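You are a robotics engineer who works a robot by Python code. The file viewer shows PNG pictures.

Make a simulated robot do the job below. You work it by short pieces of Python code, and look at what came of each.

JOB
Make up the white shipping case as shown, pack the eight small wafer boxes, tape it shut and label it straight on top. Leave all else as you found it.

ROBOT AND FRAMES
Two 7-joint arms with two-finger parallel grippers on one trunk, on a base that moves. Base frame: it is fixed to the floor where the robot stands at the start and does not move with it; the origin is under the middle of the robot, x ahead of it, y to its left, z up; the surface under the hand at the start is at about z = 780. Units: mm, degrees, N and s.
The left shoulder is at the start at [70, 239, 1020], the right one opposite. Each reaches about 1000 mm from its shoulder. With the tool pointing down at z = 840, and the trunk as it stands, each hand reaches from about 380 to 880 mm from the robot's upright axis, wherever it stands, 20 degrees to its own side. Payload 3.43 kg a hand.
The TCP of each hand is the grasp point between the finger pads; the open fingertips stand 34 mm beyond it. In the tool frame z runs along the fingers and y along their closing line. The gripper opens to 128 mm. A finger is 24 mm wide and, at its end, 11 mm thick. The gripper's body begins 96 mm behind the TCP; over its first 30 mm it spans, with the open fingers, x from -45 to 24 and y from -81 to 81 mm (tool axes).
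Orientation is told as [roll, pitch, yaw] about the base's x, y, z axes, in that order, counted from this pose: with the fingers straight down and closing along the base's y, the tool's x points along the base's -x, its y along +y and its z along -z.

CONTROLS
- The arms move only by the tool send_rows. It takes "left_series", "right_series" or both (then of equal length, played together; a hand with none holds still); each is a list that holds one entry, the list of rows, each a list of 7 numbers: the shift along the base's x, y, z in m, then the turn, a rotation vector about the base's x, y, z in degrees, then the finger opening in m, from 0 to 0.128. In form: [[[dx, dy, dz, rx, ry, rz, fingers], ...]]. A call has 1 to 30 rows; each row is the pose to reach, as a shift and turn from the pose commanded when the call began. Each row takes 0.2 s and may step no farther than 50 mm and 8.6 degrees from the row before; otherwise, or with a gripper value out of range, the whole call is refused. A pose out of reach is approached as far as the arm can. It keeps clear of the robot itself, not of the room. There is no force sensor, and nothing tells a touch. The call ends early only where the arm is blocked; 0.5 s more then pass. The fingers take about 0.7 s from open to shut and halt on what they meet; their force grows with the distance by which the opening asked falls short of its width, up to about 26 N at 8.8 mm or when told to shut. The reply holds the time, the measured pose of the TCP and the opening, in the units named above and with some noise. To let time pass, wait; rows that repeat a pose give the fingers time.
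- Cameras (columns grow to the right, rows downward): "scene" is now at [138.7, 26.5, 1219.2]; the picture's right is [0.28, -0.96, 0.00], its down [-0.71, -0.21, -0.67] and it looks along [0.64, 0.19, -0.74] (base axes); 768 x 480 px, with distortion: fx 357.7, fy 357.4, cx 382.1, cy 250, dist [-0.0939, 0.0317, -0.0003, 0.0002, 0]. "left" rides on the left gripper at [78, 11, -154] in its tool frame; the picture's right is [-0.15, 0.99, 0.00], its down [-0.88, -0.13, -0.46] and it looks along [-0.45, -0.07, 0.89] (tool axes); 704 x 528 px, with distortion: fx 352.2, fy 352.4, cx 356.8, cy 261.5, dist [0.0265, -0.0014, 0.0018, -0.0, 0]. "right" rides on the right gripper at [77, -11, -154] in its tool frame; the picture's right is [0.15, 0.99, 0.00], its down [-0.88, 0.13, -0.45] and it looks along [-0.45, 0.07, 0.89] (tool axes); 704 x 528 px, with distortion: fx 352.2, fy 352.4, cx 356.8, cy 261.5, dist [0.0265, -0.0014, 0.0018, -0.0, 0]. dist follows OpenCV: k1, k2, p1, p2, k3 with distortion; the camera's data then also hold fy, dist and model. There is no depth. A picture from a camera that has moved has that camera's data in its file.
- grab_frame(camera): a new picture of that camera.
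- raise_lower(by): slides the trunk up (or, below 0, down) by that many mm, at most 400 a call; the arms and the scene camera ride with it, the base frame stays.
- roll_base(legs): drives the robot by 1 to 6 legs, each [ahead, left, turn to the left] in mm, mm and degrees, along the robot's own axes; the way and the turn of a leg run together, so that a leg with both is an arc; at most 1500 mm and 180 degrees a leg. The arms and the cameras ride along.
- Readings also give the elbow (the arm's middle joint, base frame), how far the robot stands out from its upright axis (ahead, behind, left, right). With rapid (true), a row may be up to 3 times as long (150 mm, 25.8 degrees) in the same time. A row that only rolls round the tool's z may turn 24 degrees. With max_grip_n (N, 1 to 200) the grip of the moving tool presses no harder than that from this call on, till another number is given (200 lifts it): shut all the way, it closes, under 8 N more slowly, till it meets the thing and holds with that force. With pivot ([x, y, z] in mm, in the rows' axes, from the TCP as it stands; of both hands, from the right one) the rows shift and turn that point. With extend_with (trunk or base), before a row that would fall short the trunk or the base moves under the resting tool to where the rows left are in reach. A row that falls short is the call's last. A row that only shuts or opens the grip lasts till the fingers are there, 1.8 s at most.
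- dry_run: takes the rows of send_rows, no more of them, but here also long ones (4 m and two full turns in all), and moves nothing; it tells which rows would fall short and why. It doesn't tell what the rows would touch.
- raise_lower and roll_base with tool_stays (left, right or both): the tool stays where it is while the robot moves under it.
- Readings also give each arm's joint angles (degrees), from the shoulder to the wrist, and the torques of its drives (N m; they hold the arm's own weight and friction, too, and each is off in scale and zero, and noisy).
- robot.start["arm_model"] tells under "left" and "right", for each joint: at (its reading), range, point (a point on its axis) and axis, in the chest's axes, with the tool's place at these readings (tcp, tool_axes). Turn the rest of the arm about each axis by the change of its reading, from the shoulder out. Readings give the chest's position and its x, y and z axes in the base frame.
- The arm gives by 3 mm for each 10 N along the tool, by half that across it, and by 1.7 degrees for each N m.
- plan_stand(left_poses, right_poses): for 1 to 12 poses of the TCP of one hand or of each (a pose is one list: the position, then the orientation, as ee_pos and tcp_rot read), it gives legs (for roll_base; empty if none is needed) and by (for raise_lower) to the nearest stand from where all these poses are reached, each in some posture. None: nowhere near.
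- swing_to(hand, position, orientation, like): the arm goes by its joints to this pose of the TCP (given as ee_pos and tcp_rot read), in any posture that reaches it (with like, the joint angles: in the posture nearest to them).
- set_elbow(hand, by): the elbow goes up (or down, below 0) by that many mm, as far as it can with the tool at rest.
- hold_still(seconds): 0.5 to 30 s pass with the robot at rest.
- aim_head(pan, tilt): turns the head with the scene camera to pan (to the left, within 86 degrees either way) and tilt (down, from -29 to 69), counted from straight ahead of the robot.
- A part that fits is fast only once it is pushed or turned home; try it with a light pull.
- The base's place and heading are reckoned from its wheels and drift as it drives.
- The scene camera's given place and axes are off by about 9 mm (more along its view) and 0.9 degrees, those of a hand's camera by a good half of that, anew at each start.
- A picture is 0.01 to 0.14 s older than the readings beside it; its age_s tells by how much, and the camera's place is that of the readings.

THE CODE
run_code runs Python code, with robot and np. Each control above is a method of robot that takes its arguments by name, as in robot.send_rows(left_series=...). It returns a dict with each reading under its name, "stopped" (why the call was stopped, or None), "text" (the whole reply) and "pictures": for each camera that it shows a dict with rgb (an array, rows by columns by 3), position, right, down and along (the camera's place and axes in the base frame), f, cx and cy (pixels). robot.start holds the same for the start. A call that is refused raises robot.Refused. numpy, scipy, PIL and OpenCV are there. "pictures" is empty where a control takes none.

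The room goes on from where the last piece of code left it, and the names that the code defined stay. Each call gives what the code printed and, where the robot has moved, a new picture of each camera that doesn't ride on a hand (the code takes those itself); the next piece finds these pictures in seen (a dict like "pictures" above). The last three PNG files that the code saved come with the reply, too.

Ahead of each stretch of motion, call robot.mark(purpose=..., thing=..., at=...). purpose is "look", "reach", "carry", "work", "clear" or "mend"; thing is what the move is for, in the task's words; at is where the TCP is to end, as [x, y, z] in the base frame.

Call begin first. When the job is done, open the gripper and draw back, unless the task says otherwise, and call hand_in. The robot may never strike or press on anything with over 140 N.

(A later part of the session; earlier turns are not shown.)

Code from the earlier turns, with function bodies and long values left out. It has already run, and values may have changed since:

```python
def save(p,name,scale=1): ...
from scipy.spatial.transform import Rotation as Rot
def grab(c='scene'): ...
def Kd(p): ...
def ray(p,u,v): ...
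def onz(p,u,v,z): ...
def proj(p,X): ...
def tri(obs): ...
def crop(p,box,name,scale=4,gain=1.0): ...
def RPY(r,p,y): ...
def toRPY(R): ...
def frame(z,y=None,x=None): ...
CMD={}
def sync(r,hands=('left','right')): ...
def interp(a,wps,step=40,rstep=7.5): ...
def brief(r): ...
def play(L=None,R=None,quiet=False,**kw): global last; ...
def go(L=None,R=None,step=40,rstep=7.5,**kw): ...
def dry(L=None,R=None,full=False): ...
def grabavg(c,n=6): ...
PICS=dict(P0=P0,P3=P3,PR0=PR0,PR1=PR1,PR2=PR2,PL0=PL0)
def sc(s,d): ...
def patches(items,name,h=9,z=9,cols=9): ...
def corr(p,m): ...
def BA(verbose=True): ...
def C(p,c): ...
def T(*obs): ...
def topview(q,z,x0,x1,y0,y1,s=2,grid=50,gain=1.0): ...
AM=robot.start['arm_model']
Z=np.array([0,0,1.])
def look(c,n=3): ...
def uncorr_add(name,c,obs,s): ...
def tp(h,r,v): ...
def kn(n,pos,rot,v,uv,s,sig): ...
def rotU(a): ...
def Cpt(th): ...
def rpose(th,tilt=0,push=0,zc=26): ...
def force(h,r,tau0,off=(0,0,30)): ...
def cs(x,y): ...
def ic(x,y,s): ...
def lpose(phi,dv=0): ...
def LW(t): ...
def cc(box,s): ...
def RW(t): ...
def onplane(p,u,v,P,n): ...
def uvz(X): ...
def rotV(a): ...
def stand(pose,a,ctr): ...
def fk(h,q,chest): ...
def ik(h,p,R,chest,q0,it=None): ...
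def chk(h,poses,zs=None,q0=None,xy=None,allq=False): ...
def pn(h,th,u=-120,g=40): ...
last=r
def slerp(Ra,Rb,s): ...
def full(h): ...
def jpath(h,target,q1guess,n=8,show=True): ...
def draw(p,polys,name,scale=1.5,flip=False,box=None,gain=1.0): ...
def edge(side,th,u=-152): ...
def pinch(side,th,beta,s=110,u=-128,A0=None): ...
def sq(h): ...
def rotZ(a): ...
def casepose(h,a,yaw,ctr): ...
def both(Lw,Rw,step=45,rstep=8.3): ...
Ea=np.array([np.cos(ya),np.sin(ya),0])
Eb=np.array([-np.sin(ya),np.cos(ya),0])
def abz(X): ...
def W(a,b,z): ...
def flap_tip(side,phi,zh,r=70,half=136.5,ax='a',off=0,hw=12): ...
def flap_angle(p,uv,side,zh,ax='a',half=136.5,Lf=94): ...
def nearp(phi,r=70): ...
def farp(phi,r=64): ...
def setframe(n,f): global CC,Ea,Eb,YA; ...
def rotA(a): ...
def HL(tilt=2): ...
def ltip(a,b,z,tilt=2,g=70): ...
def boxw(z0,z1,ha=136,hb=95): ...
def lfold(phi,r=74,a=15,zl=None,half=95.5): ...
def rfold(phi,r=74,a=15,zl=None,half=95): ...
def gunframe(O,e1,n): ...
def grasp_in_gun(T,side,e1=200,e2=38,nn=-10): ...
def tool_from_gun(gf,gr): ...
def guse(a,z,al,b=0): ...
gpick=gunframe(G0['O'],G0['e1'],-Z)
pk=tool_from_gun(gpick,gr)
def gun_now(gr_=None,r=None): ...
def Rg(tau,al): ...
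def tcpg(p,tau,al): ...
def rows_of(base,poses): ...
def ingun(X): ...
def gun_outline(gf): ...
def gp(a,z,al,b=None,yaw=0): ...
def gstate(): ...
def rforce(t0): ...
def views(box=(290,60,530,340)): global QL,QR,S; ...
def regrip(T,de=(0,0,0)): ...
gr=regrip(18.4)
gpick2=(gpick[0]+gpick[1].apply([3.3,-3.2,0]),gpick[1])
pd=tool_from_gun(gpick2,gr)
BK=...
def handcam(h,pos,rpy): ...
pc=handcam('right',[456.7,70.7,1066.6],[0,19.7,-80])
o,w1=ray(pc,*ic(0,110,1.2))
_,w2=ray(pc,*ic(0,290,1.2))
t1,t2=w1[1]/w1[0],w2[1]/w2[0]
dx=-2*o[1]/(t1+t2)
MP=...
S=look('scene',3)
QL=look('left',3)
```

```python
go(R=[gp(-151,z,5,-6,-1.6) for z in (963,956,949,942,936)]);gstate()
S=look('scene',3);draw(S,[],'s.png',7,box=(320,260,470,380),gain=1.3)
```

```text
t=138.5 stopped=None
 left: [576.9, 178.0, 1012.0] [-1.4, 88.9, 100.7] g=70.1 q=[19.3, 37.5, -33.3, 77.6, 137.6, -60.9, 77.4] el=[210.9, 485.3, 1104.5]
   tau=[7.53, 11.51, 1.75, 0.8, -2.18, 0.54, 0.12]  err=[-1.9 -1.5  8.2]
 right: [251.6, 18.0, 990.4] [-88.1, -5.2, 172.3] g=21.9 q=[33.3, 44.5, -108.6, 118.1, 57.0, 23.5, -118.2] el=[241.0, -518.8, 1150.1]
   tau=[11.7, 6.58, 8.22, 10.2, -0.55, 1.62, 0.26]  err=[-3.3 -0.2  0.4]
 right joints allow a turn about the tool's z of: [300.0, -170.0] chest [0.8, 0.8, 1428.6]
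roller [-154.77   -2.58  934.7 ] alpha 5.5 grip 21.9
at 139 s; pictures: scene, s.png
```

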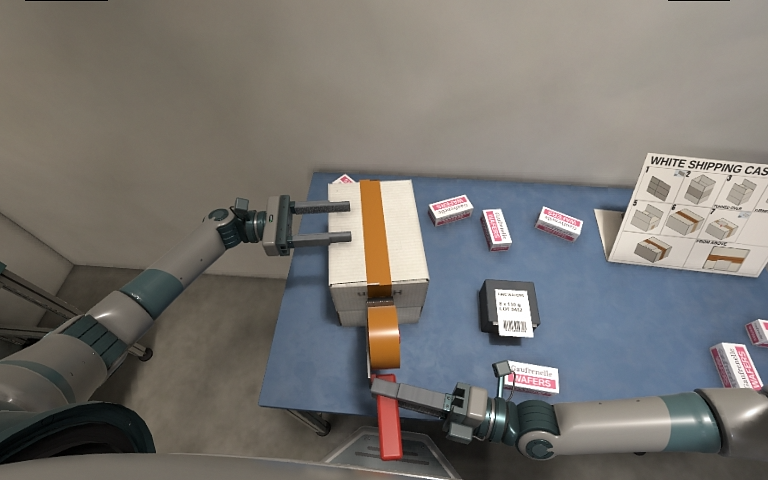

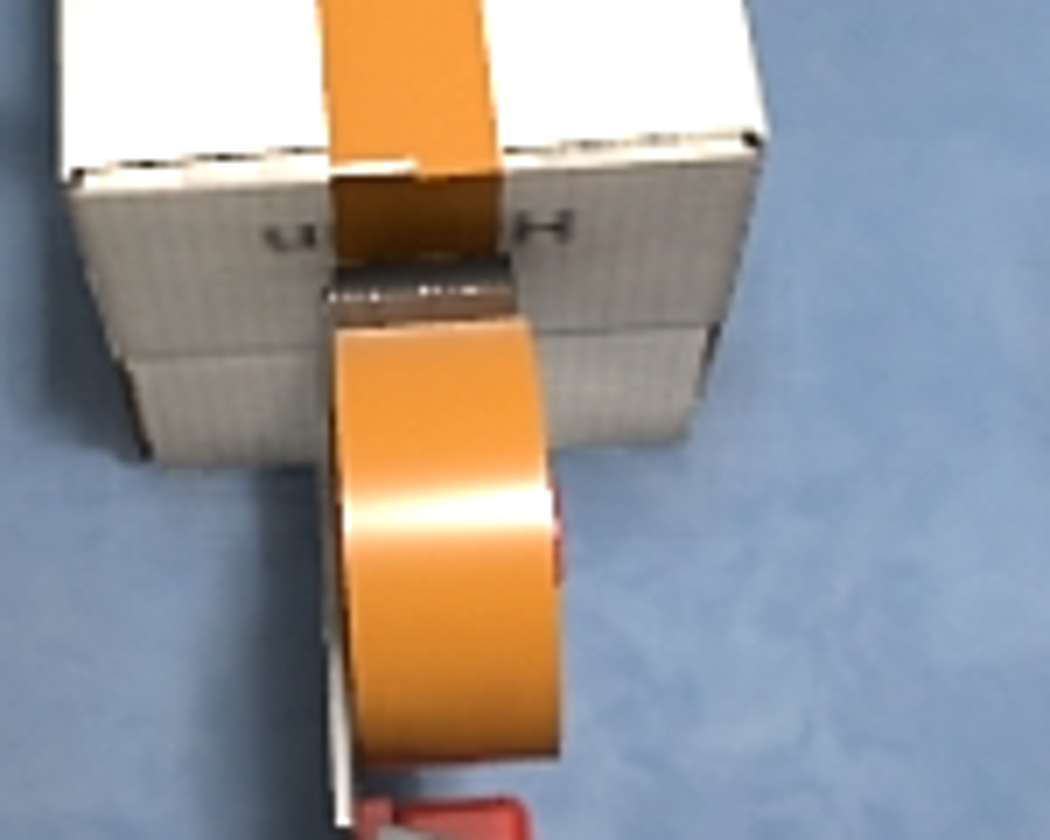

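```python
robot.mark(purpose='work',thing='tape: cut it with the blade',at=list(gp(-153,937,57,-6)[0]))
go(R=[gp(-151.5,937,al,-6,-1.6) for al in (13,21,29,37,44,51)]+[gp(-153,937,57,-6,-1.6)]);gstate()
robot.mark(purpose='carry',thing='tape gun: lay it back in its place',at=list(pd[0]))
go(R=[gp(-168,939,57,-6,-1.6),gp(-185,952,58,-12,-1.6)]+BK[:1],step=45,rstep=8)
S=look('scene',3);draw(S,[],'s.png',5,box=(300,160,540,380))
QL=look('left',3);crop(QL,(520,115,610,220),'l2.png',8,1.8)
```

```text
t=141.2 stopped=None
 left: [577.4, 178.0, 1012.0] [-2.9, 88.8, 99.2] g=70.1 q=[19.4, 37.4, -33.3, 77.4, 137.6, -60.9, 77.4] el=[208.1, 484.6, 1104.1]
   tau=[7.2, 10.43, 0.74, 1.82, -2.07, -0.61, 0.12]  err=[-1.4 -1.5  8.2]
 right: [358.2, 39.2, 1117.5] [-64.0, -53.8, 159.4] g=22.5 q=[26.4, 41.0, -60.7, 130.7, 78.9, -33.6, -69.0] el=[235.6, -500.3, 1130.2]
   tau=[14.76, 8.12, 11.54, 2.43, -1.78, 1.3, -0.01]  err=[-6.1  0.9  2.1]
 right joints allow a turn about the tool's z of: [250.0, -280.0] chest [1.3, 0.9, 1428.8]
roller [-161.78    0.31  938.08] alpha 57.9 grip 22.5
t=143.0 stopped=None
 left: [577.4, 177.9, 1012.0] [-1.7, 88.8, 100.5] g=70.1 q=[19.2, 37.6, -33.2, 77.8, 137.6, -60.7, 77.4] el=[209.3, 489.8, 1106.9]
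   tau=[7.37, 11.02, 1.45, 0.98, -2.25, 0.51, 0.17]  err=[-1.4 -1.6  8.2]
 right: [384.5, -108.8, 1168.2] [-35.2, -60.8, 135.4] g=22.0 q=[32.0, 60.5, -50.2, 131.3, 111.3, -46.3, -73.1] el=[213.0, -599.7, 1241.7]
   tau=[13.21, 12.07, 11.02, 6.11, 1.21, 0.53, 0.62]  err=[-0.5  1.2 -1.8]
 right joints allow a turn about the tool's z of: [290.0, -100.0] chest [2.4, -0.9, 1428.9]
at 143 s; pictures: scene, s.png, l2.png
```

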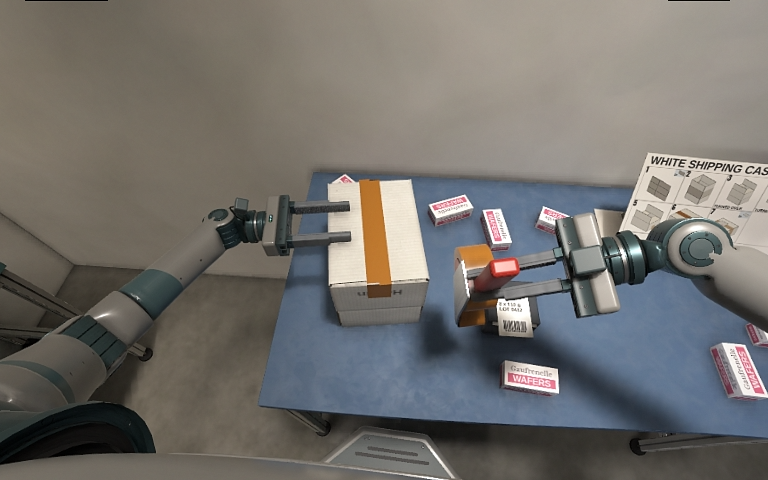

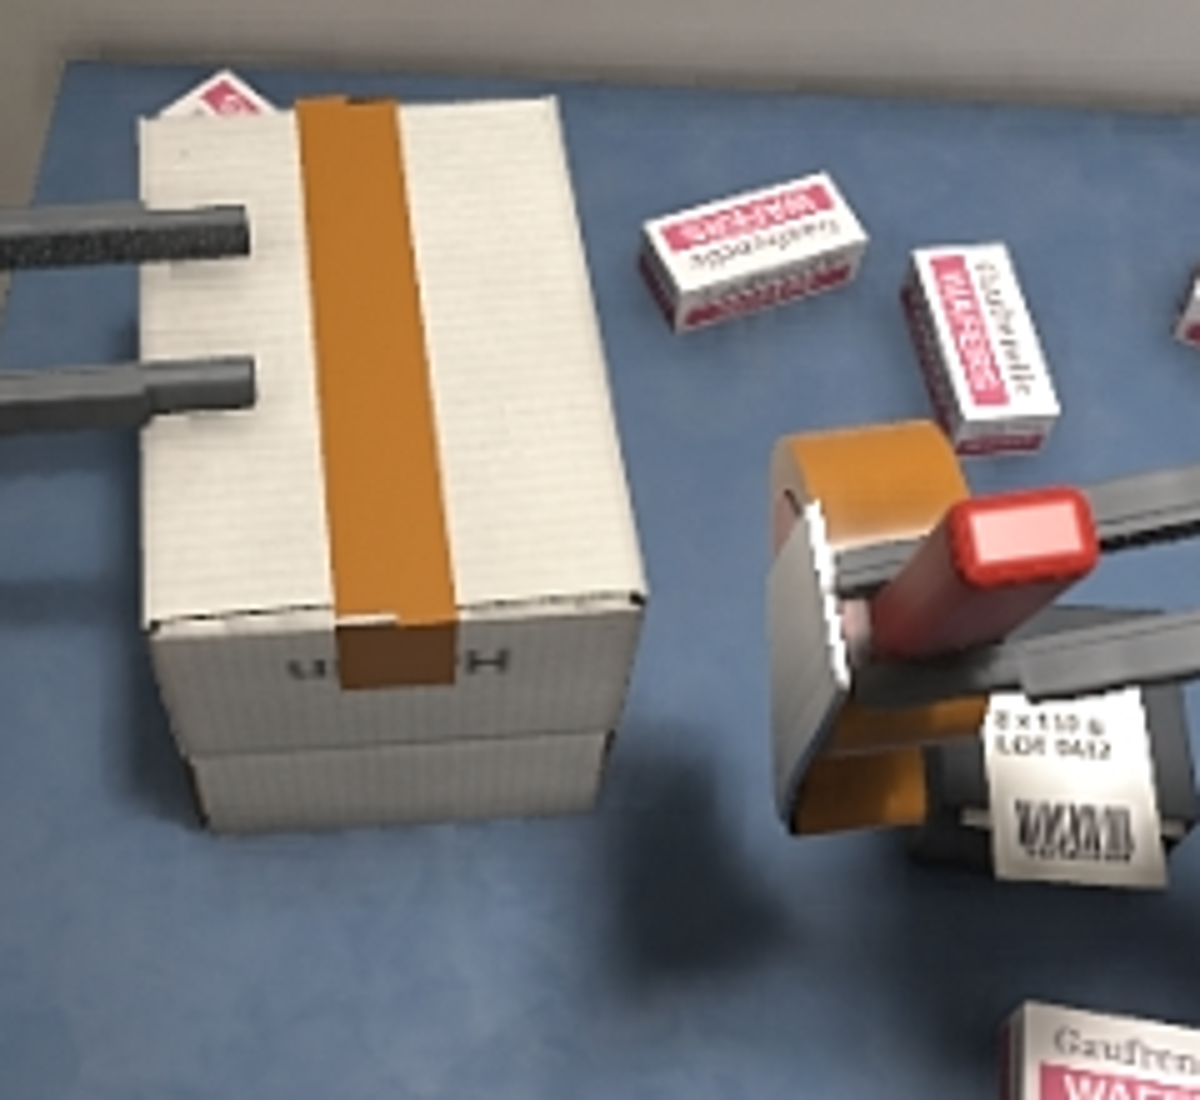

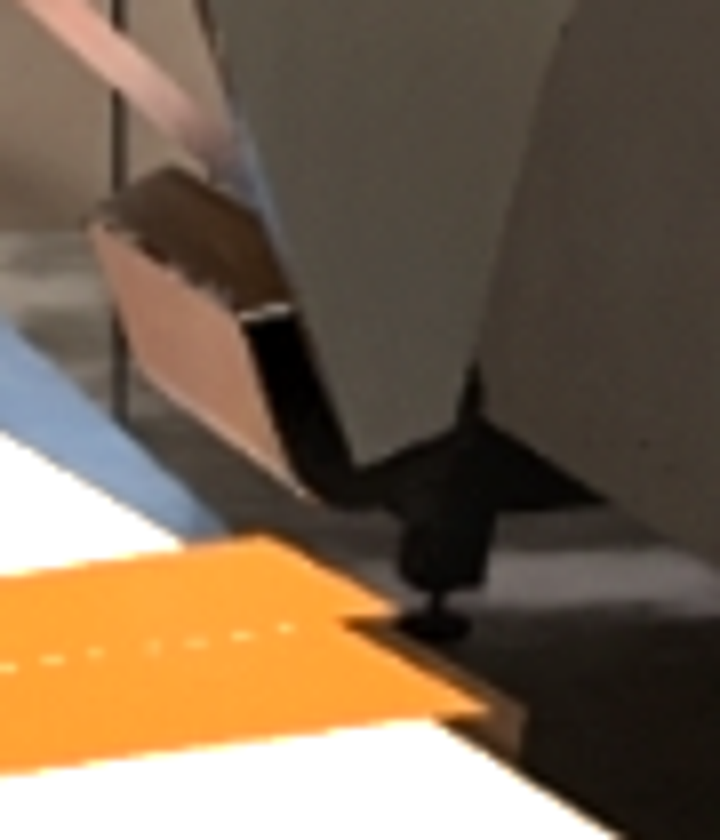

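```python
Rlook=rotZ(-14)*HL(2)
robot.mark(purpose='look',thing='tape tail on the far wall',at=list(W(160,165,990)))
go(L=[ltip(15,50,1008,2),(W(90,150,1015),slerp(HL(2),Rlook,.5),70),(W(160,165,990),Rlook,70)])
QL=look('left',3);draw(QL,[[W(137,-28,997),W(137,-28,942),W(137,20,942),W(137,20,997)]],'l.png',1.8,gain=1.5)
S=look('scene',2);draw(S,[],'s.png',4,box=(260,140,500,360))
```

```text
!!! PROBLEM in chunk 0
t=145.2 stopped=None
 left: [666.7, 276.7, 1003.2] [-0.1, 87.9, 91.7] g=70.1 q=[50.5, 23.9, -39.6, 11.3, 131.9, -103.8, 59.2] el=[396.1, 395.0, 1195.2]
   tau=[25.0, 6.52, 2.5, 4.01, 0.95, -0.49, 0.26]  err=[-36.  -16.6  13.2]
 right: [385.7, -110.1, 1167.3] [-34.7, -61.0, 135.4] g=22.0 q=[32.1, 60.3, -50.3, 131.0, 111.7, -46.9, -73.4] el=[212.8, -599.3, 1247.6]
   tau=[14.23, 11.92, 11.0, 6.94, 1.2, 0.57, 0.52]  err=[ 0.7 -0.1 -2.7]
 left hand out of reach, approached as far as the arm can: row 5 (row 5: the arm is stretched; short by 4.0 mm and 0.0 degrees) | left joints allow a turn about the tool's z of: [230.0, -110.0] chest [5.9, -0.5, 1429.6]
at 145 s; pictures: scene, l.png, s.png
```

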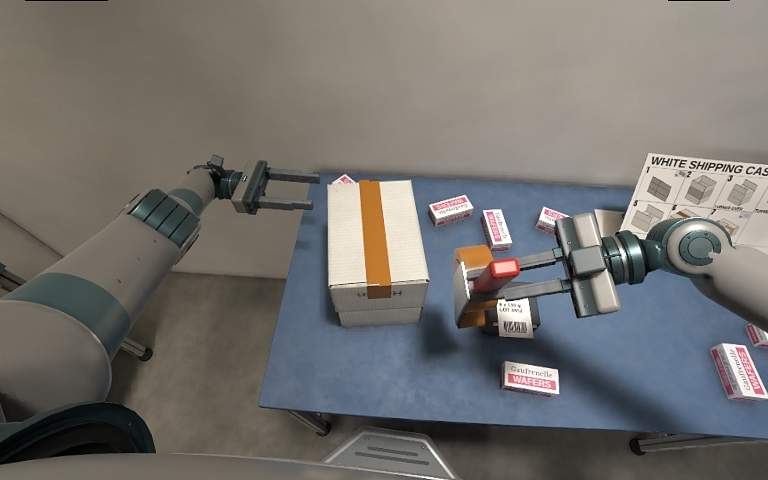

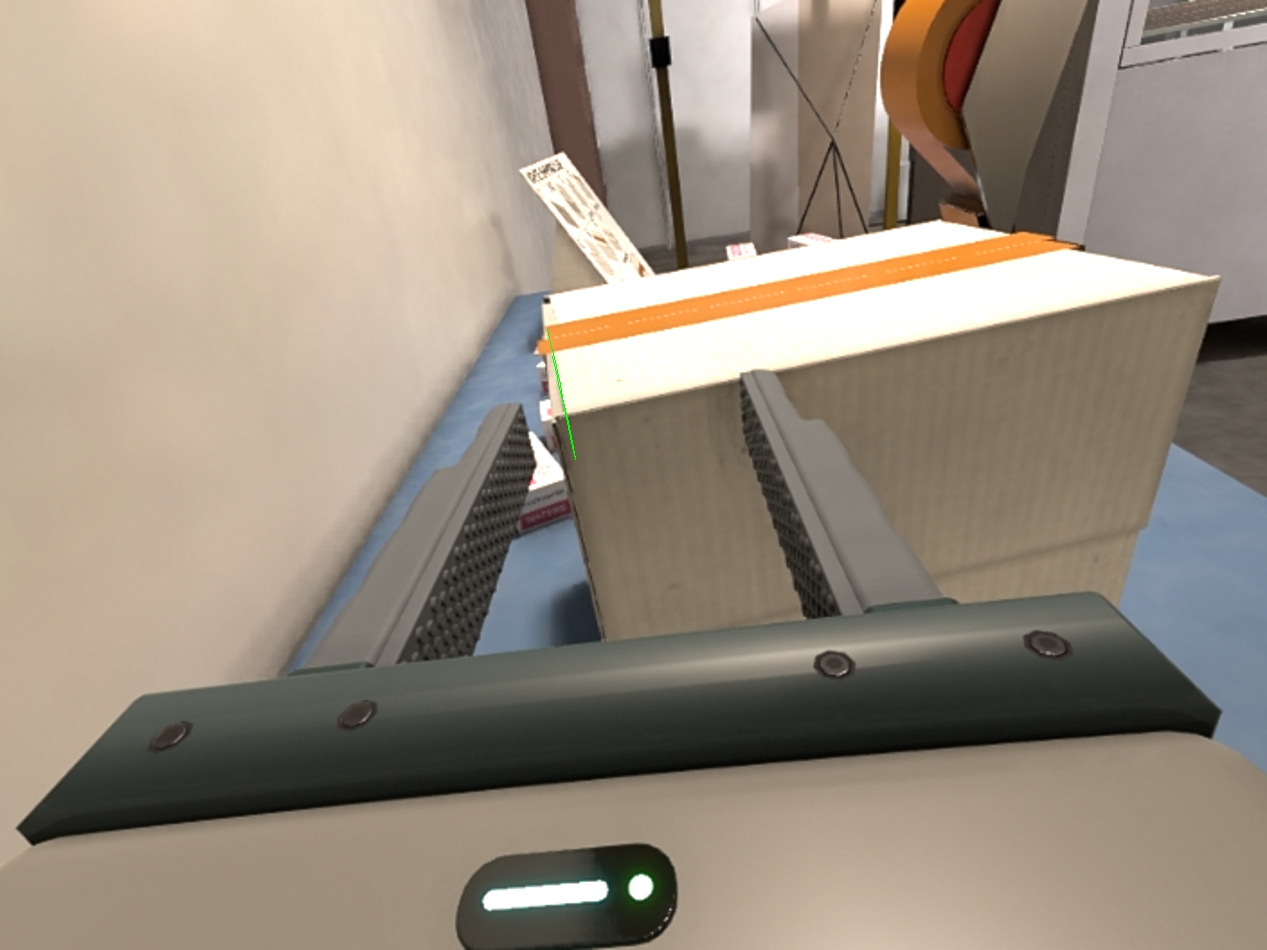

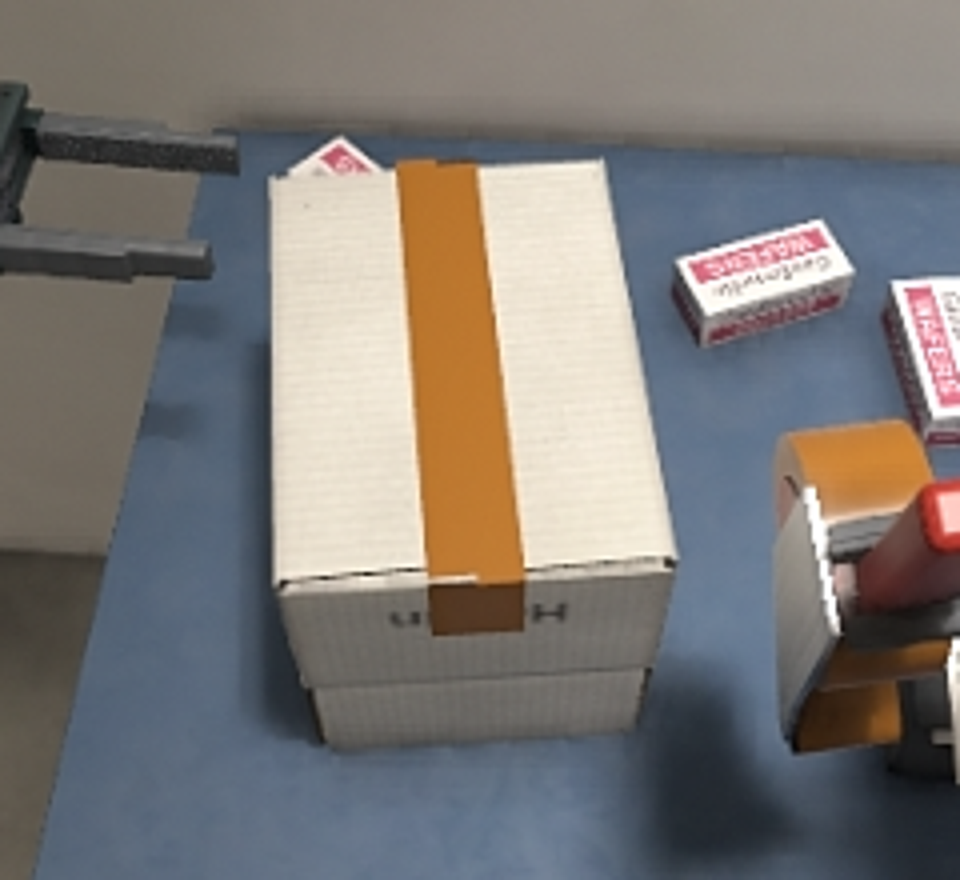

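```python
print(CMD)
p=look('scene'); save(p,'s.png')
```

```text
{'left': [array([ 666.7,  276.7, 1003.2]), Rotation.from_matrix(array([[ 0.  , -1.  ,  0.03],
                            [-0.04, -0.03, -1.  ],
                            [ 1.  , -0.  , -0.04]])), 70.0], 'right': [array([ 385., -110., 1170.]), Rotation.from_matrix(array([[ 0.34, -0.93, -0.11],
                            [-0.35, -0.23,  0.91],
                            [-0.87, -0.27, -0.4 ]])), 0.0]}
at 145 s; pictures: s.png
```

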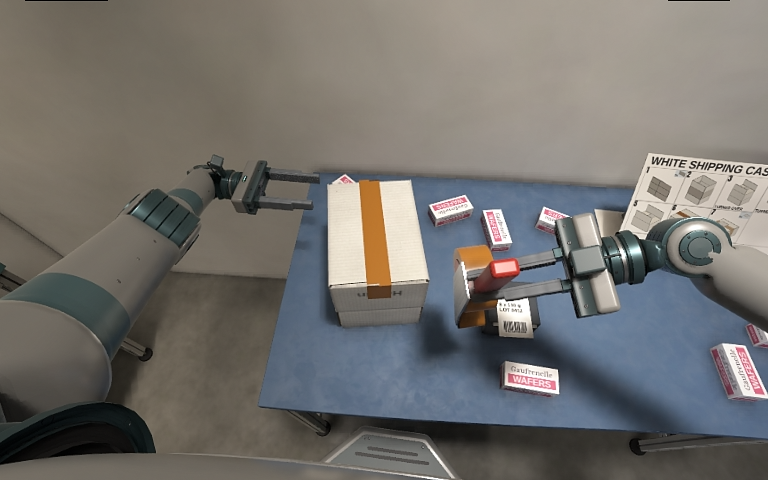

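```python
for x in BK: print(np.round(x[0]),np.round(toRPY(x[1])),x[2])
print('pd',pd[0],toRPY(pd[1]));print('pk',pk[0],toRPY(pk[1]))
print(gpick[0],toRPY(gpick[1]),gpick2[0],toRPY(gpick2[1]))
brief(last)
```

```text
[ 385. -110. 1170.] [-34. -61. 135.] 0
[ 490. -260. 1165.] [ 34. -26.  62.] 0
[ 560. -420. 1080.] [21. 21.  7.] 0
[ 530. -520. 1000.] [  3.  23. -43.] 0
[ 498. -579.  889.] [  0.  18. -76.] 0
pd [ 498.4  -579.08  818.53] [  0.    18.4  -76.43]
pk [ 499.97 -579.18  818.5 ] [  0.    22.   -76.43]
[ 487.  -384.8  807. ] [  0.     0.   103.57] [ 490.88 -387.26  807.  ] [  0.     0.   103.57]
t=145.2 stopped=None
 left: [666.7, 276.7, 1003.2] [-0.1, 87.9, 91.7] g=70.1 q=[50.5, 23.9, -39.6, 11.3, 131.9, -103.8, 59.2] el=[396.1, 395.0, 1195.2]
   tau=[25.0, 6.52, 2.5, 4.01, 0.95, -0.49, 0.26]  err=[0. 0. 0.]
 right: [385.7, -110.1, 1167.3] [-34.7, -61.0, 135.4] g=22.0 q=[32.1, 60.3, -50.3, 131.0, 111.7, -46.9, -73.4] el=[212.8, -599.3, 1247.6]
   tau=[14.23, 11.92, 11.0, 6.94, 1.2, 0.57, 0.52]  err=[ 0.7 -0.1 -2.7]
 left hand out of reach, approached as far as the arm can: row 5 (row 5: the arm is stretched; short by 4.0 mm and 0.0 degrees) | left joints allow a turn about the tool's z of: [230.0, -110.0] chest [5.9, -0.5, 1429.6]
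at 145 s; pictures: none, as the robot has not moved
```

```python
def flipR(side,th):  # side +1 left, -1 right; th: turn about Eb
    return Rot.from_rotvec(np.radians(th)*Eb)*frame(-side*Eb,x=-Z)
def flipP(side,th,a,b,z,half,g=70):
    return (W(a,b+side*(half+34),z),flipR(side,th),g)
print(AM['right']['range'])
chk('right',[x for x in BK[1:]]+[pd],allq=True)
for zs in (1260,1300,1340):
  for h,side,q0 in (('left',1,[30,40,-50,70,100,-80,-100]),('right',-1,[32,60,-50,80,110,-60,100]),('right',-1,[32,60,-50,80,110,-60,-100])):
    ps=[flipP(side,0,0,0,900,108),flipP(side,0,0,0,900,93)]+[flipP(side,t,10*t/180,40*t/180,985,93) for t in (0,45,90,135,180)]+[flipP(side,180,10,40,877,93),flipP(side,180,10,40,877,120)]
    chk(h,ps,[zs],q0=q0,allq=(zs==1300))
```

```text
[[-66.0, 170.0], [-23.0, 147.0], [-147.0, 147.0], [2.0, 144.0], [-164.0, 164.0], [-115.0, 115.0], [-172.0, 172.0]]
    [ 490. -260. 1165.] [ 68.  61. -74. 104. 120. -81. -31.] [ 296. -600. 1350.] 34
    [ 560. -420. 1080.] [  87.   55. -109.   75.  119.  -85.   11.] [ 344. -573. 1404.] 30
    [ 530. -520. 1000.] [  76.   63. -104.   72.  112.  -76.   46.] [ 286. -609. 1369.] 39
    [ 498. -579.  889.] [ 58.  65. -97.  65. 114. -59.  64.] [ 248. -616. 1316.] 50
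    [ 498. -579.  819.] [ 48.  58. -89.  52. 115. -58.  57.] [ 265. -585. 1260.] 49
right 1429.6 ['34', '30', '39', '50', '49'] [ 48.  58. -89.  52. 115. -58.  57.] [ 265. -585. 1260.]
left 1260 ['39', '42', '43', '40', '38', '35', '32', '37', '35'] [ 10.  36.  -6.  77. 127. -80.  86.] [167. 487. 925.]
right 1260 ['X281', 'X282', 'X318', 'X451', 'X542', '29', '35', '37', '34'] [ 38.  17. -40.  57. 127. -81.  82.] [ 350. -345.  949.]
right 1260 ['34', '35', '38', '39', '39', '37', '37', '37', '34'] [ 38.  17. -40.  57. 127. -81.  82.] [ 350. -345.  949.]
    [551. 237. 900.] [ 10.  33. -10.  80. 125. -75. -94.] [167. 466. 950.] 39
    [554. 223. 900.] [ 10.  31. -10.  81. 123. -75. -93.] [169. 455. 944.] 40
    [554. 223. 985.] [ 10.  34.  -6.  93. 122. -71. -80.] [169. 474. 956.] 42
    [555. 233. 985.] [ 10.  36.  -7.  92. 124. -71. -36.] [168. 484. 963.] 40
    [555. 243. 985.] [ 10.  36.  -7.  91. 125. -72.   8.] [168. 490. 967.] 39
    [555. 254. 985.] [ 11.  39.  -8.  90. 128. -72.  51.] [168. 502. 976.] 36
    [556. 264. 985.] [ 11.  41. -10.  89. 131. -71.  94.] [169. 515. 987.] 33
    [556. 264. 877.] [ 12.  33. -10.  72. 127. -79.  81.] [178. 468. 954.] 36
    [550. 290. 877.] [ 12.  35. -10.  70. 128. -82.  80.] [176. 479. 961.] 33
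left 1300 ['39', '40', '42', '40', '39', '36', '33', '36', '33'] [ 12.  35. -10.  70. 128. -82.  80.] [176. 479. 961.]
    [610. -40. 900.] [  47.    4.  -79.    2.  164. -106.  172.] [ 391. -236. 1012.] X265
    [607. -26. 900.] [  46.    2.  -77.    2.  164. -105.  172.] [ 388. -226. 1010.] X266
    [607. -26. 985.] [  52.    2.  -80.    2.  164. -112.  172.] [ 416. -223. 1043.] X301
    [608. -15. 985.] [  52.    1.  -81.    2.  164. -115.  172.] [ 412. -214. 1039.] X436
    [608.  -5. 985.] [  54.   -2.  -72.    2.  164. -115.  172.] [ 424. -196. 1059.] X524
    [608.   5. 985.] [ 42.  22. -48.  70. 134. -71.  44.] [ 359. -382. 1013.] 30
    [609.  15. 985.] [ 40.  19. -43.  70. 128. -73.  92.] [ 354. -362.  999.] 36
    [609.  15. 877.] [ 38.  13. -43.  49. 127. -81.  76.] [ 354. -316.  984.] 34
    [614. -11. 877.] [ 39.  15. -43.  47. 128. -83.  75.] [ 357. -327.  990.] 32
right 1300 ['X265', 'X266', 'X301', 'X436', 'X524', '30', '36', '34', '32'] [ 39.  15. -43.  47. 128. -83.  75.] [ 357. -327.  990.]
    [610. -40. 900.] [  38.   19.  -41.   54.  129.  -83. -101.] [ 346. -358.  990.] 32
    [607. -26. 900.] [  37.   18.  -41.   56.  128.  -82. -100.] [ 344. -351.  986.] 33
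    [607. -26. 985.] [ 37.  21. -37.  71. 126. -78. -87.] [ 341. -377.  994.] 37
    [608. -15. 985.] [ 38.  21. -38.  70. 126. -77. -42.] [ 344. -373.  994.] 38
    [608.  -5. 985.] [ 38.  20. -39.  70. 126. -76.   3.] [ 346. -367.  994.] 38
    [608.   5. 985.] [ 39.  19. -40.  70. 126. -75.  48.] [ 349. -363.  995.] 38
    [609.  15. 985.] [ 39.  19. -41.  70. 126. -74.  93.] [ 352. -359.  996.] 38
    [609.  15. 877.] [ 38.  13. -43.  49. 127. -81.  76.] [ 353. -316.  984.] 34
    [614. -11. 877.] [ 39.  15. -43.  47. 128. -83.  75.] [ 357. -327.  990.] 32
right 1300 ['32', '33', '37', '38', '38', '38', '38', '34', '32'] [ 39.  15. -43.  47. 128. -83.  75.] [ 357. -327.  990.]
left 1340 ['38', '39', '42', '40', '38', '36', '33', '33', '31'] [ 14.  34. -13.  62. 129. -84.  73.] [189. 469. 999.]
right 1340 ['X251', 'X251', 'X284', 'X428', 'X551', '29', '38', '30', '28'] [ 41.  11. -45.  34. 130. -87.  66.] [ 371. -298. 1037.]
right 1340 ['29', '30', '35', '36', '37', '38', '38', '30', '28'] [ 41.  11. -45.  34. 130. -87.  66.] [ 371. -298. 1037.]
at 145 s; pictures: none, as the robot has not moved
```

```python
def flipP(side,th,a,b,z,half,g=70,psi0=10):
    psi=psi0*np.cos(np.radians(th))
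    R0=flipR(side,th)
    # tilt about the line of the two fingertips so that the tool points a little down at th=0 and th=180
    R=R0*Rot.from_euler('y',psi,degrees=True)
    tip=W(a,b+side*(half+12*abs(np.sin(np.radians(psi)))),z)
    return (tip-R.apply([0,0,34]),R,g)
for s in (1,-1):
    for t in (0,180): print(s,t,np.round(flipP(s,t,0,0,900,96)[1].apply([0,0,1]),2))
BK2=[(np.array([490,-260,1100.]),BK[1][1],0),(np.array([560,-420,1040.]),BK[2][1],0),(np.array([530,-520,970.]),BK[3][1],0),BK[4]]
st=[CMD['right'][0]-[0,0,110],CMD['right'][1],0]
for x in [st]+interp(st,BK2,45,8):
    Rg_=x[1]*gr[1].inv();O=x[0]-Rg_.apply(gr[0]);pts=np.concatenate([np.array(o) for o in gun_outline((O,Rg_))])
    i=pts[:,2].argmin();print(np.round(x[0]),np.round(pts[i]),'bmax',round(max(abz(p_)[1] for p_ in pts)))
chk('right',[st]+BK2+[pd],[1320],allq=True)
for h,side,q0 in (('left',1,[30,40,-50,70,100,-80,-100]),('right',-1,[32,60,-50,80,110,-60,-100])):
    ps=[flipP(side,0,0,0,900,108),flipP(side,0,0,0,900,93)]+[flipP(side,t,0,0,985,93) for t in (0,45,90,135,180)]+[flipP(side,180,0,0,877,93),flipP(side,180,0,0,877,120)]
    chk(h,ps,[1320],q0=q0,allq=True)
```

```text
1 0 [ 0.21 -0.96 -0.17]
1 180 [ 0.21 -0.96 -0.17]
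-1 0 [-0.21  0.96 -0.17]
-1 180 [-0.21  0.96 -0.17]
[ 385. -110. 1060.] [398. -94. 854.] bmax -147
[ 398. -129. 1065.] [ 391. -129.  858.] bmax -179
[ 411. -148. 1070.] [ 387. -164.  865.] bmax -210
[ 424. -166. 1075.] [ 380. -197.  875.] bmax -240
[ 438. -185. 1080.] [ 376. -229.  889.] bmax -269
[ 451. -204. 1085.] [ 369. -260.  905.] bmax -296
[ 464. -222. 1090.] [ 365. -288.  923.] bmax -318
[ 477. -241. 1095.] [ 360. -315.  944.] bmax -339
[ 490. -260. 1100.] [ 360. -339.  968.] bmax -360
[ 497. -276. 1094.] [ 353. -352.  975.] bmax -374
[ 504. -292. 1088.] [ 373. -359.  981.] bmax -385
[ 511. -308. 1082.] [ 368. -369.  987.] bmax -391
[ 518. -324. 1076.] [ 365. -378.  994.] bmax -396
[ 525. -340. 1070.] [ 363. -385. 1000.] bmax -399
[ 532. -356. 1064.] [ 363. -391. 1006.] bmax -402
[ 539. -372. 1058.] [ 365. -395. 1011.] bmax -404
[ 546. -388. 1052.] [ 368. -398. 1016.] bmax -405
[ 553. -404. 1046.] [ 373. -400. 1021.] bmax -407
[ 560. -420. 1040.] [ 380. -401. 1024.] bmax -408
[ 555. -437. 1028.] [ 378. -396. 1014.] bmax -402
[ 550. -453. 1017.] [ 380. -391. 1003.] bmax -397
[ 545. -470. 1005.] [ 383. -388.  991.] bmax -395
[ 540. -487.  993.] [ 390. -386.  978.] bmax -395
[ 535. -503.  982.] [ 398. -385.  964.] bmax -397
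[ 530. -520.  970.] [ 409. -386.  949.] bmax -402
[ 524. -532.  954.] [ 418. -386.  930.] bmax -406
[ 517. -544.  937.] [ 429. -387.  912.] bmax -412
[ 511. -555.  921.] [ 441. -390.  893.] bmax -420
[ 505. -567.  905.] [ 454. -396.  873.] bmax -431
[ 498. -579.  889.] [ 494. -399.  854.] bmax -444
    [ 385. -110. 1060.] [ 32.  60. -50. 131. 111. -47. -72.] [ 215. -600. 1131.] 13
    [ 490. -260. 1100.] [ 74.  62. -76. 106. 124. -83. -28.] [ 298. -603. 1266.] 32
    [ 560. -420. 1040.] [  96.   56. -113.   79.  123.  -89.   14.] [ 337. -580. 1338.] 26
    [ 530. -520.  970.] [  87.   67. -108.   78.  113.  -82.   50.] [ 271. -622. 1301.] 33
    [ 498. -579.  889.] [  72.   73. -100.   78.  111.  -67.   72.] [ 216. -643. 1268.] 47
    [ 498. -579.  819.] [ 61.  69. -95.  70. 111. -62.  68.] [ 234. -628. 1228.] 52
right 1320 ['13', '32', '26', '33', '47', '52'] [ 61.  69. -95.  70. 111. -62.  68.] [ 234. -628. 1228.]
    [551. 239. 906.] [ 11.  39. -17.  84. 121. -68. -90.] [169. 499. 994.] 43
    [554. 224. 906.] [ 11.  37. -16.  85. 118. -68. -88.] [171. 487. 986.] 46
    [554. 224. 991.] [ 12.  41. -13.  96. 118. -66. -76.] [ 173.  511. 1006.] 46
    [557. 224. 988.] [ 15.  39. -14.  89. 124. -73. -38.] [ 192.  499. 1002.] 40
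    [554. 223. 985.] [ 11.  37. -12.  90. 126. -68.   4.] [169. 489. 987.] 38
    [551. 223. 988.] [  9.  44. -18.  98. 128. -55.  51.] [ 154.  531. 1018.] 36
    [554. 224. 991.] [ 16.  48. -25.  96. 128. -58.  98.] [ 182.  549. 1046.] 36
    [554. 224. 883.] [ 12.  38. -21.  81. 123. -66.  86.] [177. 493. 992.] 41
    [548. 251. 883.] [ 11.  38. -16.  80. 121. -71.  86.] [168. 492. 989.] 43
left 1320 ['43', '46', '46', '40', '38', '36', '36', '41', '43'] [ 11.  38. -16.  80. 121. -71.  86.] [168. 492. 989.]
    [611. -42. 906.] [ 40.  22. -47.  60. 124. -77. -97.] [ 350. -381. 1023.] 38
    [608. -27. 906.] [ 39.  21. -46.  61. 123. -76. -96.] [ 348. -374. 1019.] 39
    [608. -27. 991.] [ 41.  25. -44.  74. 122. -73. -83.] [ 352. -402. 1036.] 42
    [610. -26. 988.] [ 43.  22. -45.  65. 128. -81. -45.] [ 368. -378. 1041.] 34
    [607. -26. 985.] [ 37.  21. -39.  68. 127. -78.  -0.] [ 341. -375. 1013.] 37
    [605. -28. 988.] [ 37.  26. -42.  77. 125. -68.  50.] [ 328. -406. 1018.] 39
    [608. -27. 991.] [ 43.  26. -48.  74. 125. -71.  95.] [ 356. -410. 1046.] 39
    [608. -27. 883.] [ 39.  20. -47.  57. 123. -77.  80.] [ 350. -364. 1017.] 38
    [613. -54. 883.] [ 40.  21. -47.  54. 125. -80.  79.] [ 352. -374. 1023.] 35
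right 1320 ['38', '39', '42', '34', '37', '39', '39', '38', '35'] [ 40.  21. -47.  54. 125. -80.  79.] [ 352. -374. 1023.]
at 145 s; pictures: none, as the robot has not moved
```

```python
robot.mark(purpose='carry',thing='tape gun',at=[498,-579,819])
Rrows=interp(CMD['right'],BK[1:4]+[(pd[0]+[0,0,25],pd[1],0)],45,8)
n=len(Rrows);print(n)
Lpre=flipP(1,0,0,0,1010,122)
mid=(W(60,160,1012),rotA(5)*frame(-Eb,x=-Ea),70)
Lrows=interp(CMD['left'],[mid+(n//2,),Lpre+(n-n//2,)],45,8.3);print(len(Lrows))
chk('left',[mid,Lpre],allq=True)
play(Lrows,Rrows)
QR=look('right',2);draw(QR,gun_outline(gun_now()),'r.png',1.4,gain=1.3)
```

```text
29
29
    [ 606.  267. 1012.] [ 20.  34. -16.  66. 124. -79.  -7.] [ 228.  471. 1105.] 36
    [ 548.  253. 1016.] [  9.  30.  -2.  84. 110. -80. -86.] [ 162.  454. 1070.] 35
left 1429.6 ['36', '35'] [  9.  30.  -2.  84. 110. -80. -86.] [ 162.  454. 1070.]
t=153.0 stopped=None
 left: [546.6, 251.9, 1017.3] [-0.9, -80.0, -76.8] g=70.1 q=[8.9, 34.0, -6.7, 84.4, 114.2, -75.7, -86.9] el=[158.7, 476.1, 1083.4]
   tau=[12.82, 13.07, 6.18, 6.42, 1.12, 0.02, 0.17]  err=[-1.2 -0.6  1.4]
 right: [497.4, -579.1, 844.9] [0.4, 18.1, -76.3] g=22.0 q=[42.1, 60.7, -73.3, 58.4, 103.7, -62.9, 62.2] el=[234.0, -598.3, 1260.2]
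   tau=[16.84, 18.64, 9.83, 2.95, 0.81, -0.98, 0.82]  err=[-1.  -0.   1.4]
 left joints allow a turn about the tool's z of: [90.0, -290.0] | right joints allow a turn about the tool's z of: [110.0, -230.0] chest [4.4, -1.2, 1431.7]
at 153 s; pictures: scene, r.png
```

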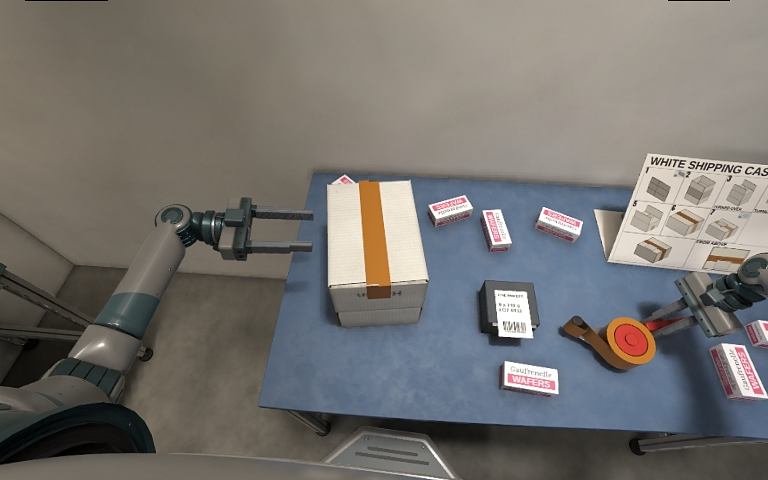

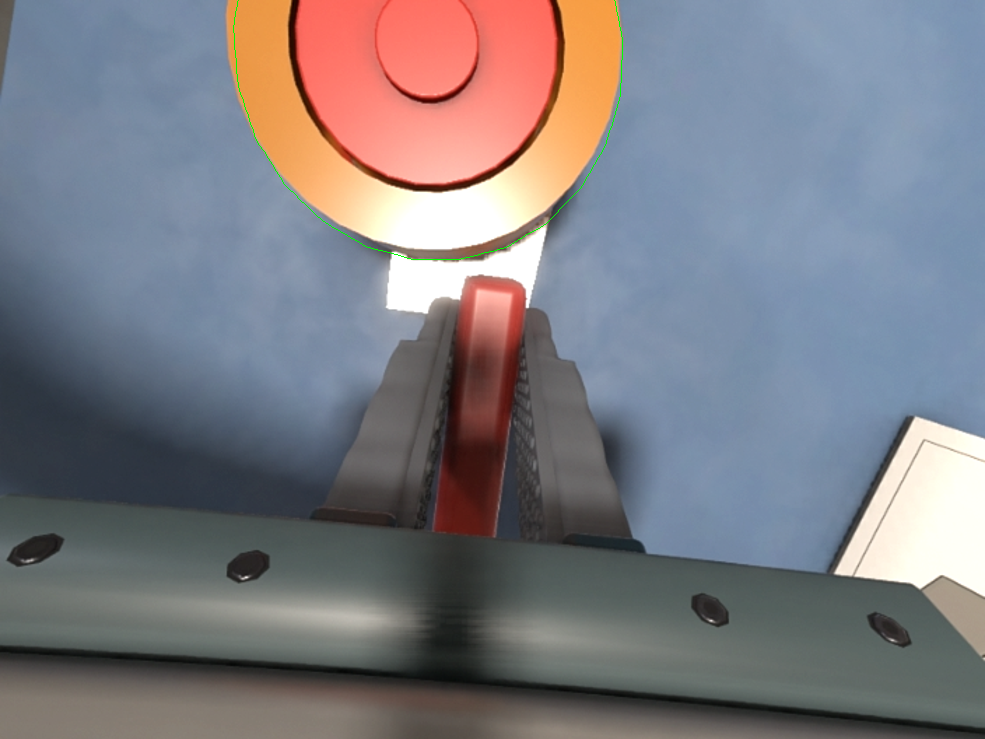

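```python
go(R=[(pd[0]+[0,0,5],pd[1],0,1),(pd[0]+[0,0,-1.5],pd[1],0,1)],quiet=True);print(last['right_ee_pos'],last['right_joint torques'])
robot.mark(purpose='clear',thing='tape gun',at=[505,-570,930])
go(R=[(None,None,50,1),(pd[0]+[0,0,45],pd[1],50),(pd[0]+[7,9,112],pd[1],60)],step=45)
QR=look('right',2);save(QR,'r.png');QRgun=QR
tg=flipP(-1,0,0,0,1010,122)
Rj=jpath('right',tg,[40,22,-47,60,124,-77,-90],n=8)
```

```text
[498.1, -578.8, 818.3] [16.52, 18.47, 9.05, 2.82, 0.71, -0.98, 0.83]
t=156.3 stopped=None
 left: [546.3, 252.1, 1017.3] [-1.1, -79.9, -76.8] g=70.1 q=[8.9, 34.1, -6.7, 84.7, 114.2, -75.7, -86.6] el=[155.7, 476.9, 1084.2]
   tau=[12.41, 12.92, 5.98, 6.45, 1.12, 0.06, 0.22]  err=[-1.5 -0.4  1.4]
 right: [504.0, -571.1, 931.9] [0.5, 18.1, -76.2] g=59.7 q=[48.0, 68.3, -73.7, 71.9, 101.9, -67.7, 71.4] el=[212.1, -623.8, 1312.2]
   tau=[13.92, 15.94, 10.52, 2.07, 0.44, -0.53, 0.62]  err=[-1.4 -1.   1.4]
 right joints allow a turn about the tool's z of: [100.0, -240.0] chest [4.1, -0.5, 1430.8]
right target q [ 40.  23. -46.  58. 124. -79. -98.] err 0.0 margin 36 elbow [ 350. -384. 1137.]
   [ 537. -504.  925.] z [-0.06  0.41 -0.91] x [-0.58  0.73  0.37]
   [ 562. -436.  923.] z [-0.07  0.52 -0.85] x [-0.84  0.43  0.33]
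   [ 582. -368.  927.] z [-0.08  0.63 -0.78] x [-0.98  0.09  0.18]
   [ 597. -300.  936.] z [-0.1   0.72 -0.68] x [-0.98 -0.2  -0.07]
   [ 607. -234.  949.] z [-0.13  0.81 -0.58] x [-0.84 -0.4  -0.37]
   [ 613. -171.  967.] z [-0.15  0.88 -0.45] x [-0.6  -0.45 -0.66]
   [ 615. -111.  990.] z [-0.18  0.93 -0.32] x [-0.29 -0.36 -0.88]
at 156 s; pictures: scene, r.png
```

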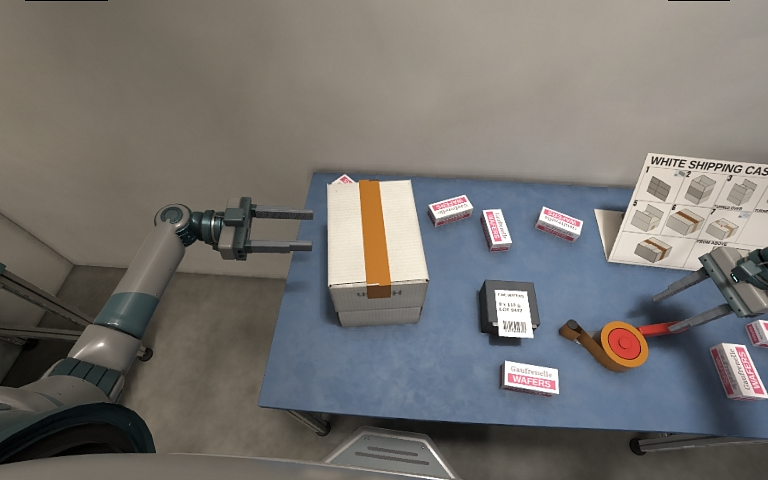

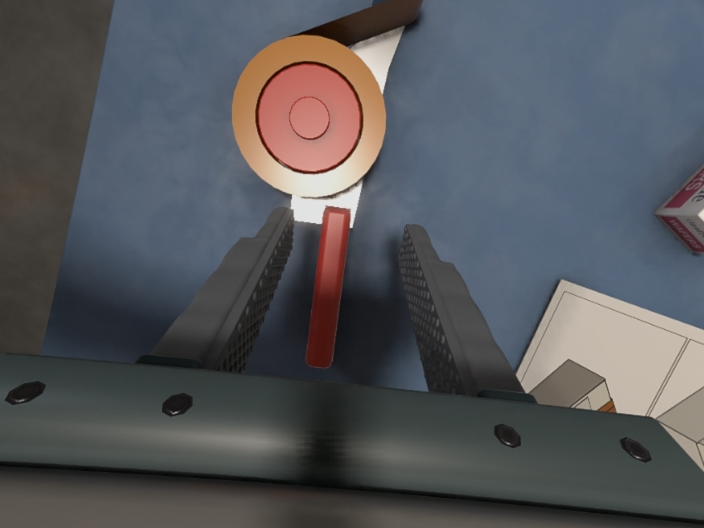

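```python
robot.mark(purpose='reach',thing='white shipping case',at=[613,-54,906])
Rj2=[(p+[0,0,42*np.sin(np.pi*(i+1)/8)],R,g) for i,(p,R,g) in enumerate(Rj)]
rows=interp(CMD['right'],Rj2,48,8.5);print(len(rows))
# resample evenly along the joint path
def resample(start,wps,step=45,rstep=8.0):
    fine=[list(start)]+interp(start,wps,2,0.4)
    c=[0]
    for a_,b_ in zip(fine[:-1],fine[1:]):
        c.append(c[-1]+max(np.linalg.norm(b_[0]-a_[0])/step,np.degrees((b_[1]*a_[1].inv()).magnitude())/rstep,1e-6))
    c=np.array(c);n=max(1,int(np.ceil(c[-1])))
    return [fine[min(len(fine)-1,int(np.searchsorted(c,c[-1]*i/n-1e-9)))] for i in range(1,n+1)]
rows=resample(CMD['right'],Rj2);print(len(rows))
play(None,rows)
S=look('scene',3);draw(S,boxw(878,997,137,96)+boxw(780,780,137,96)[:1],'s.png',4,box=(270,150,500,350))
```

```text
24
24
t=162.7 stopped=None
 left: [546.4, 253.6, 1017.8] [-1.3, -80.0, -76.6] g=70.1 q=[8.8, 34.2, -6.6, 84.9, 114.2, -75.6, -86.5] el=[157.2, 477.0, 1084.5]
   tau=[12.48, 13.28, 6.18, 6.93, 1.16, 0.12, 0.23]  err=[-1.4  1.1  1.9]
 right: [613.0, -54.8, 1016.0] [0.2, -80.2, 102.1] g=69.5 q=[39.7, 23.0, -45.2, 59.8, 123.9, -79.1, -97.3] el=[344.5, -388.8, 1133.7]
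   tau=[22.7, 4.96, 8.18, 8.16, 1.23, -0.55, 0.73]  err=[-0.7  0.8  0.1]
 right joints allow a turn about the tool's z of: [280.0, -80.0] chest [5.8, 1.6, 1429.0]
at 163 s; pictures: scene, s.png
```

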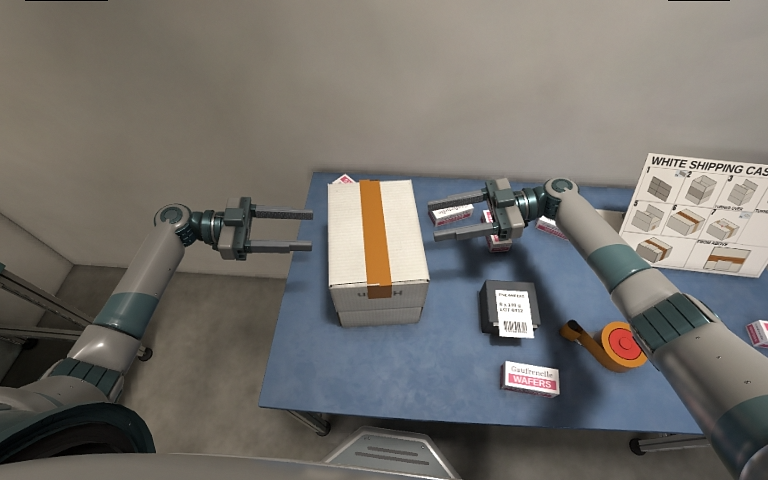

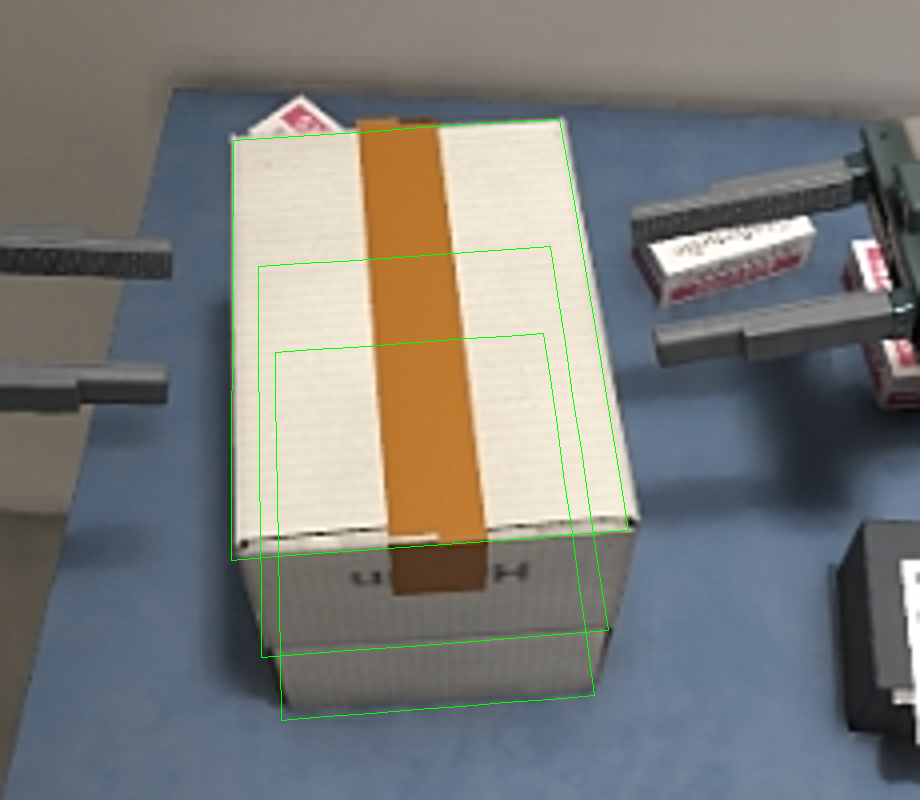

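```python
r=robot.raise_lower(by=-110);last=r;sync(r);brief(r)
S=look('scene',3);QL=look('left',2);QR=look('right',2)
ol=boxw(878,997,137,96)+boxw(780,780,137,96)[:1]
draw(S,ol,'s.png',3,box=(230,110,560,350));draw(QL,ol,'l.png',1.3,flip=True,gain=1.2);draw(QR,ol,'r.png',1.3,flip=True,gain=1.2)
```

```text
t=164.7 stopped=None
 left: [545.7, 253.5, 908.3] [-0.9, -80.0, -76.8] g=70.1 q=[8.9, 34.3, -6.7, 84.9, 114.3, -75.6, -86.5] el=[157.7, 475.9, 972.0]
   tau=[12.56, 12.35, 5.82, 6.44, 1.04, -0.01, 0.2]  err=[0. 0. 0.]
 right: [612.8, -55.5, 907.0] [0.3, -80.2, 102.0] g=69.5 q=[39.8, 22.9, -45.2, 59.6, 123.9, -79.2, -97.3] el=[345.9, -384.7, 1024.3]
   tau=[21.98, 4.76, 8.22, 8.04, 1.03, -0.65, 0.73]  err=[0. 0. 0.]
  chest [4.5, 0.4, 1320.2]
at 165 s; pictures: scene, s.png, l.png, r.png
```

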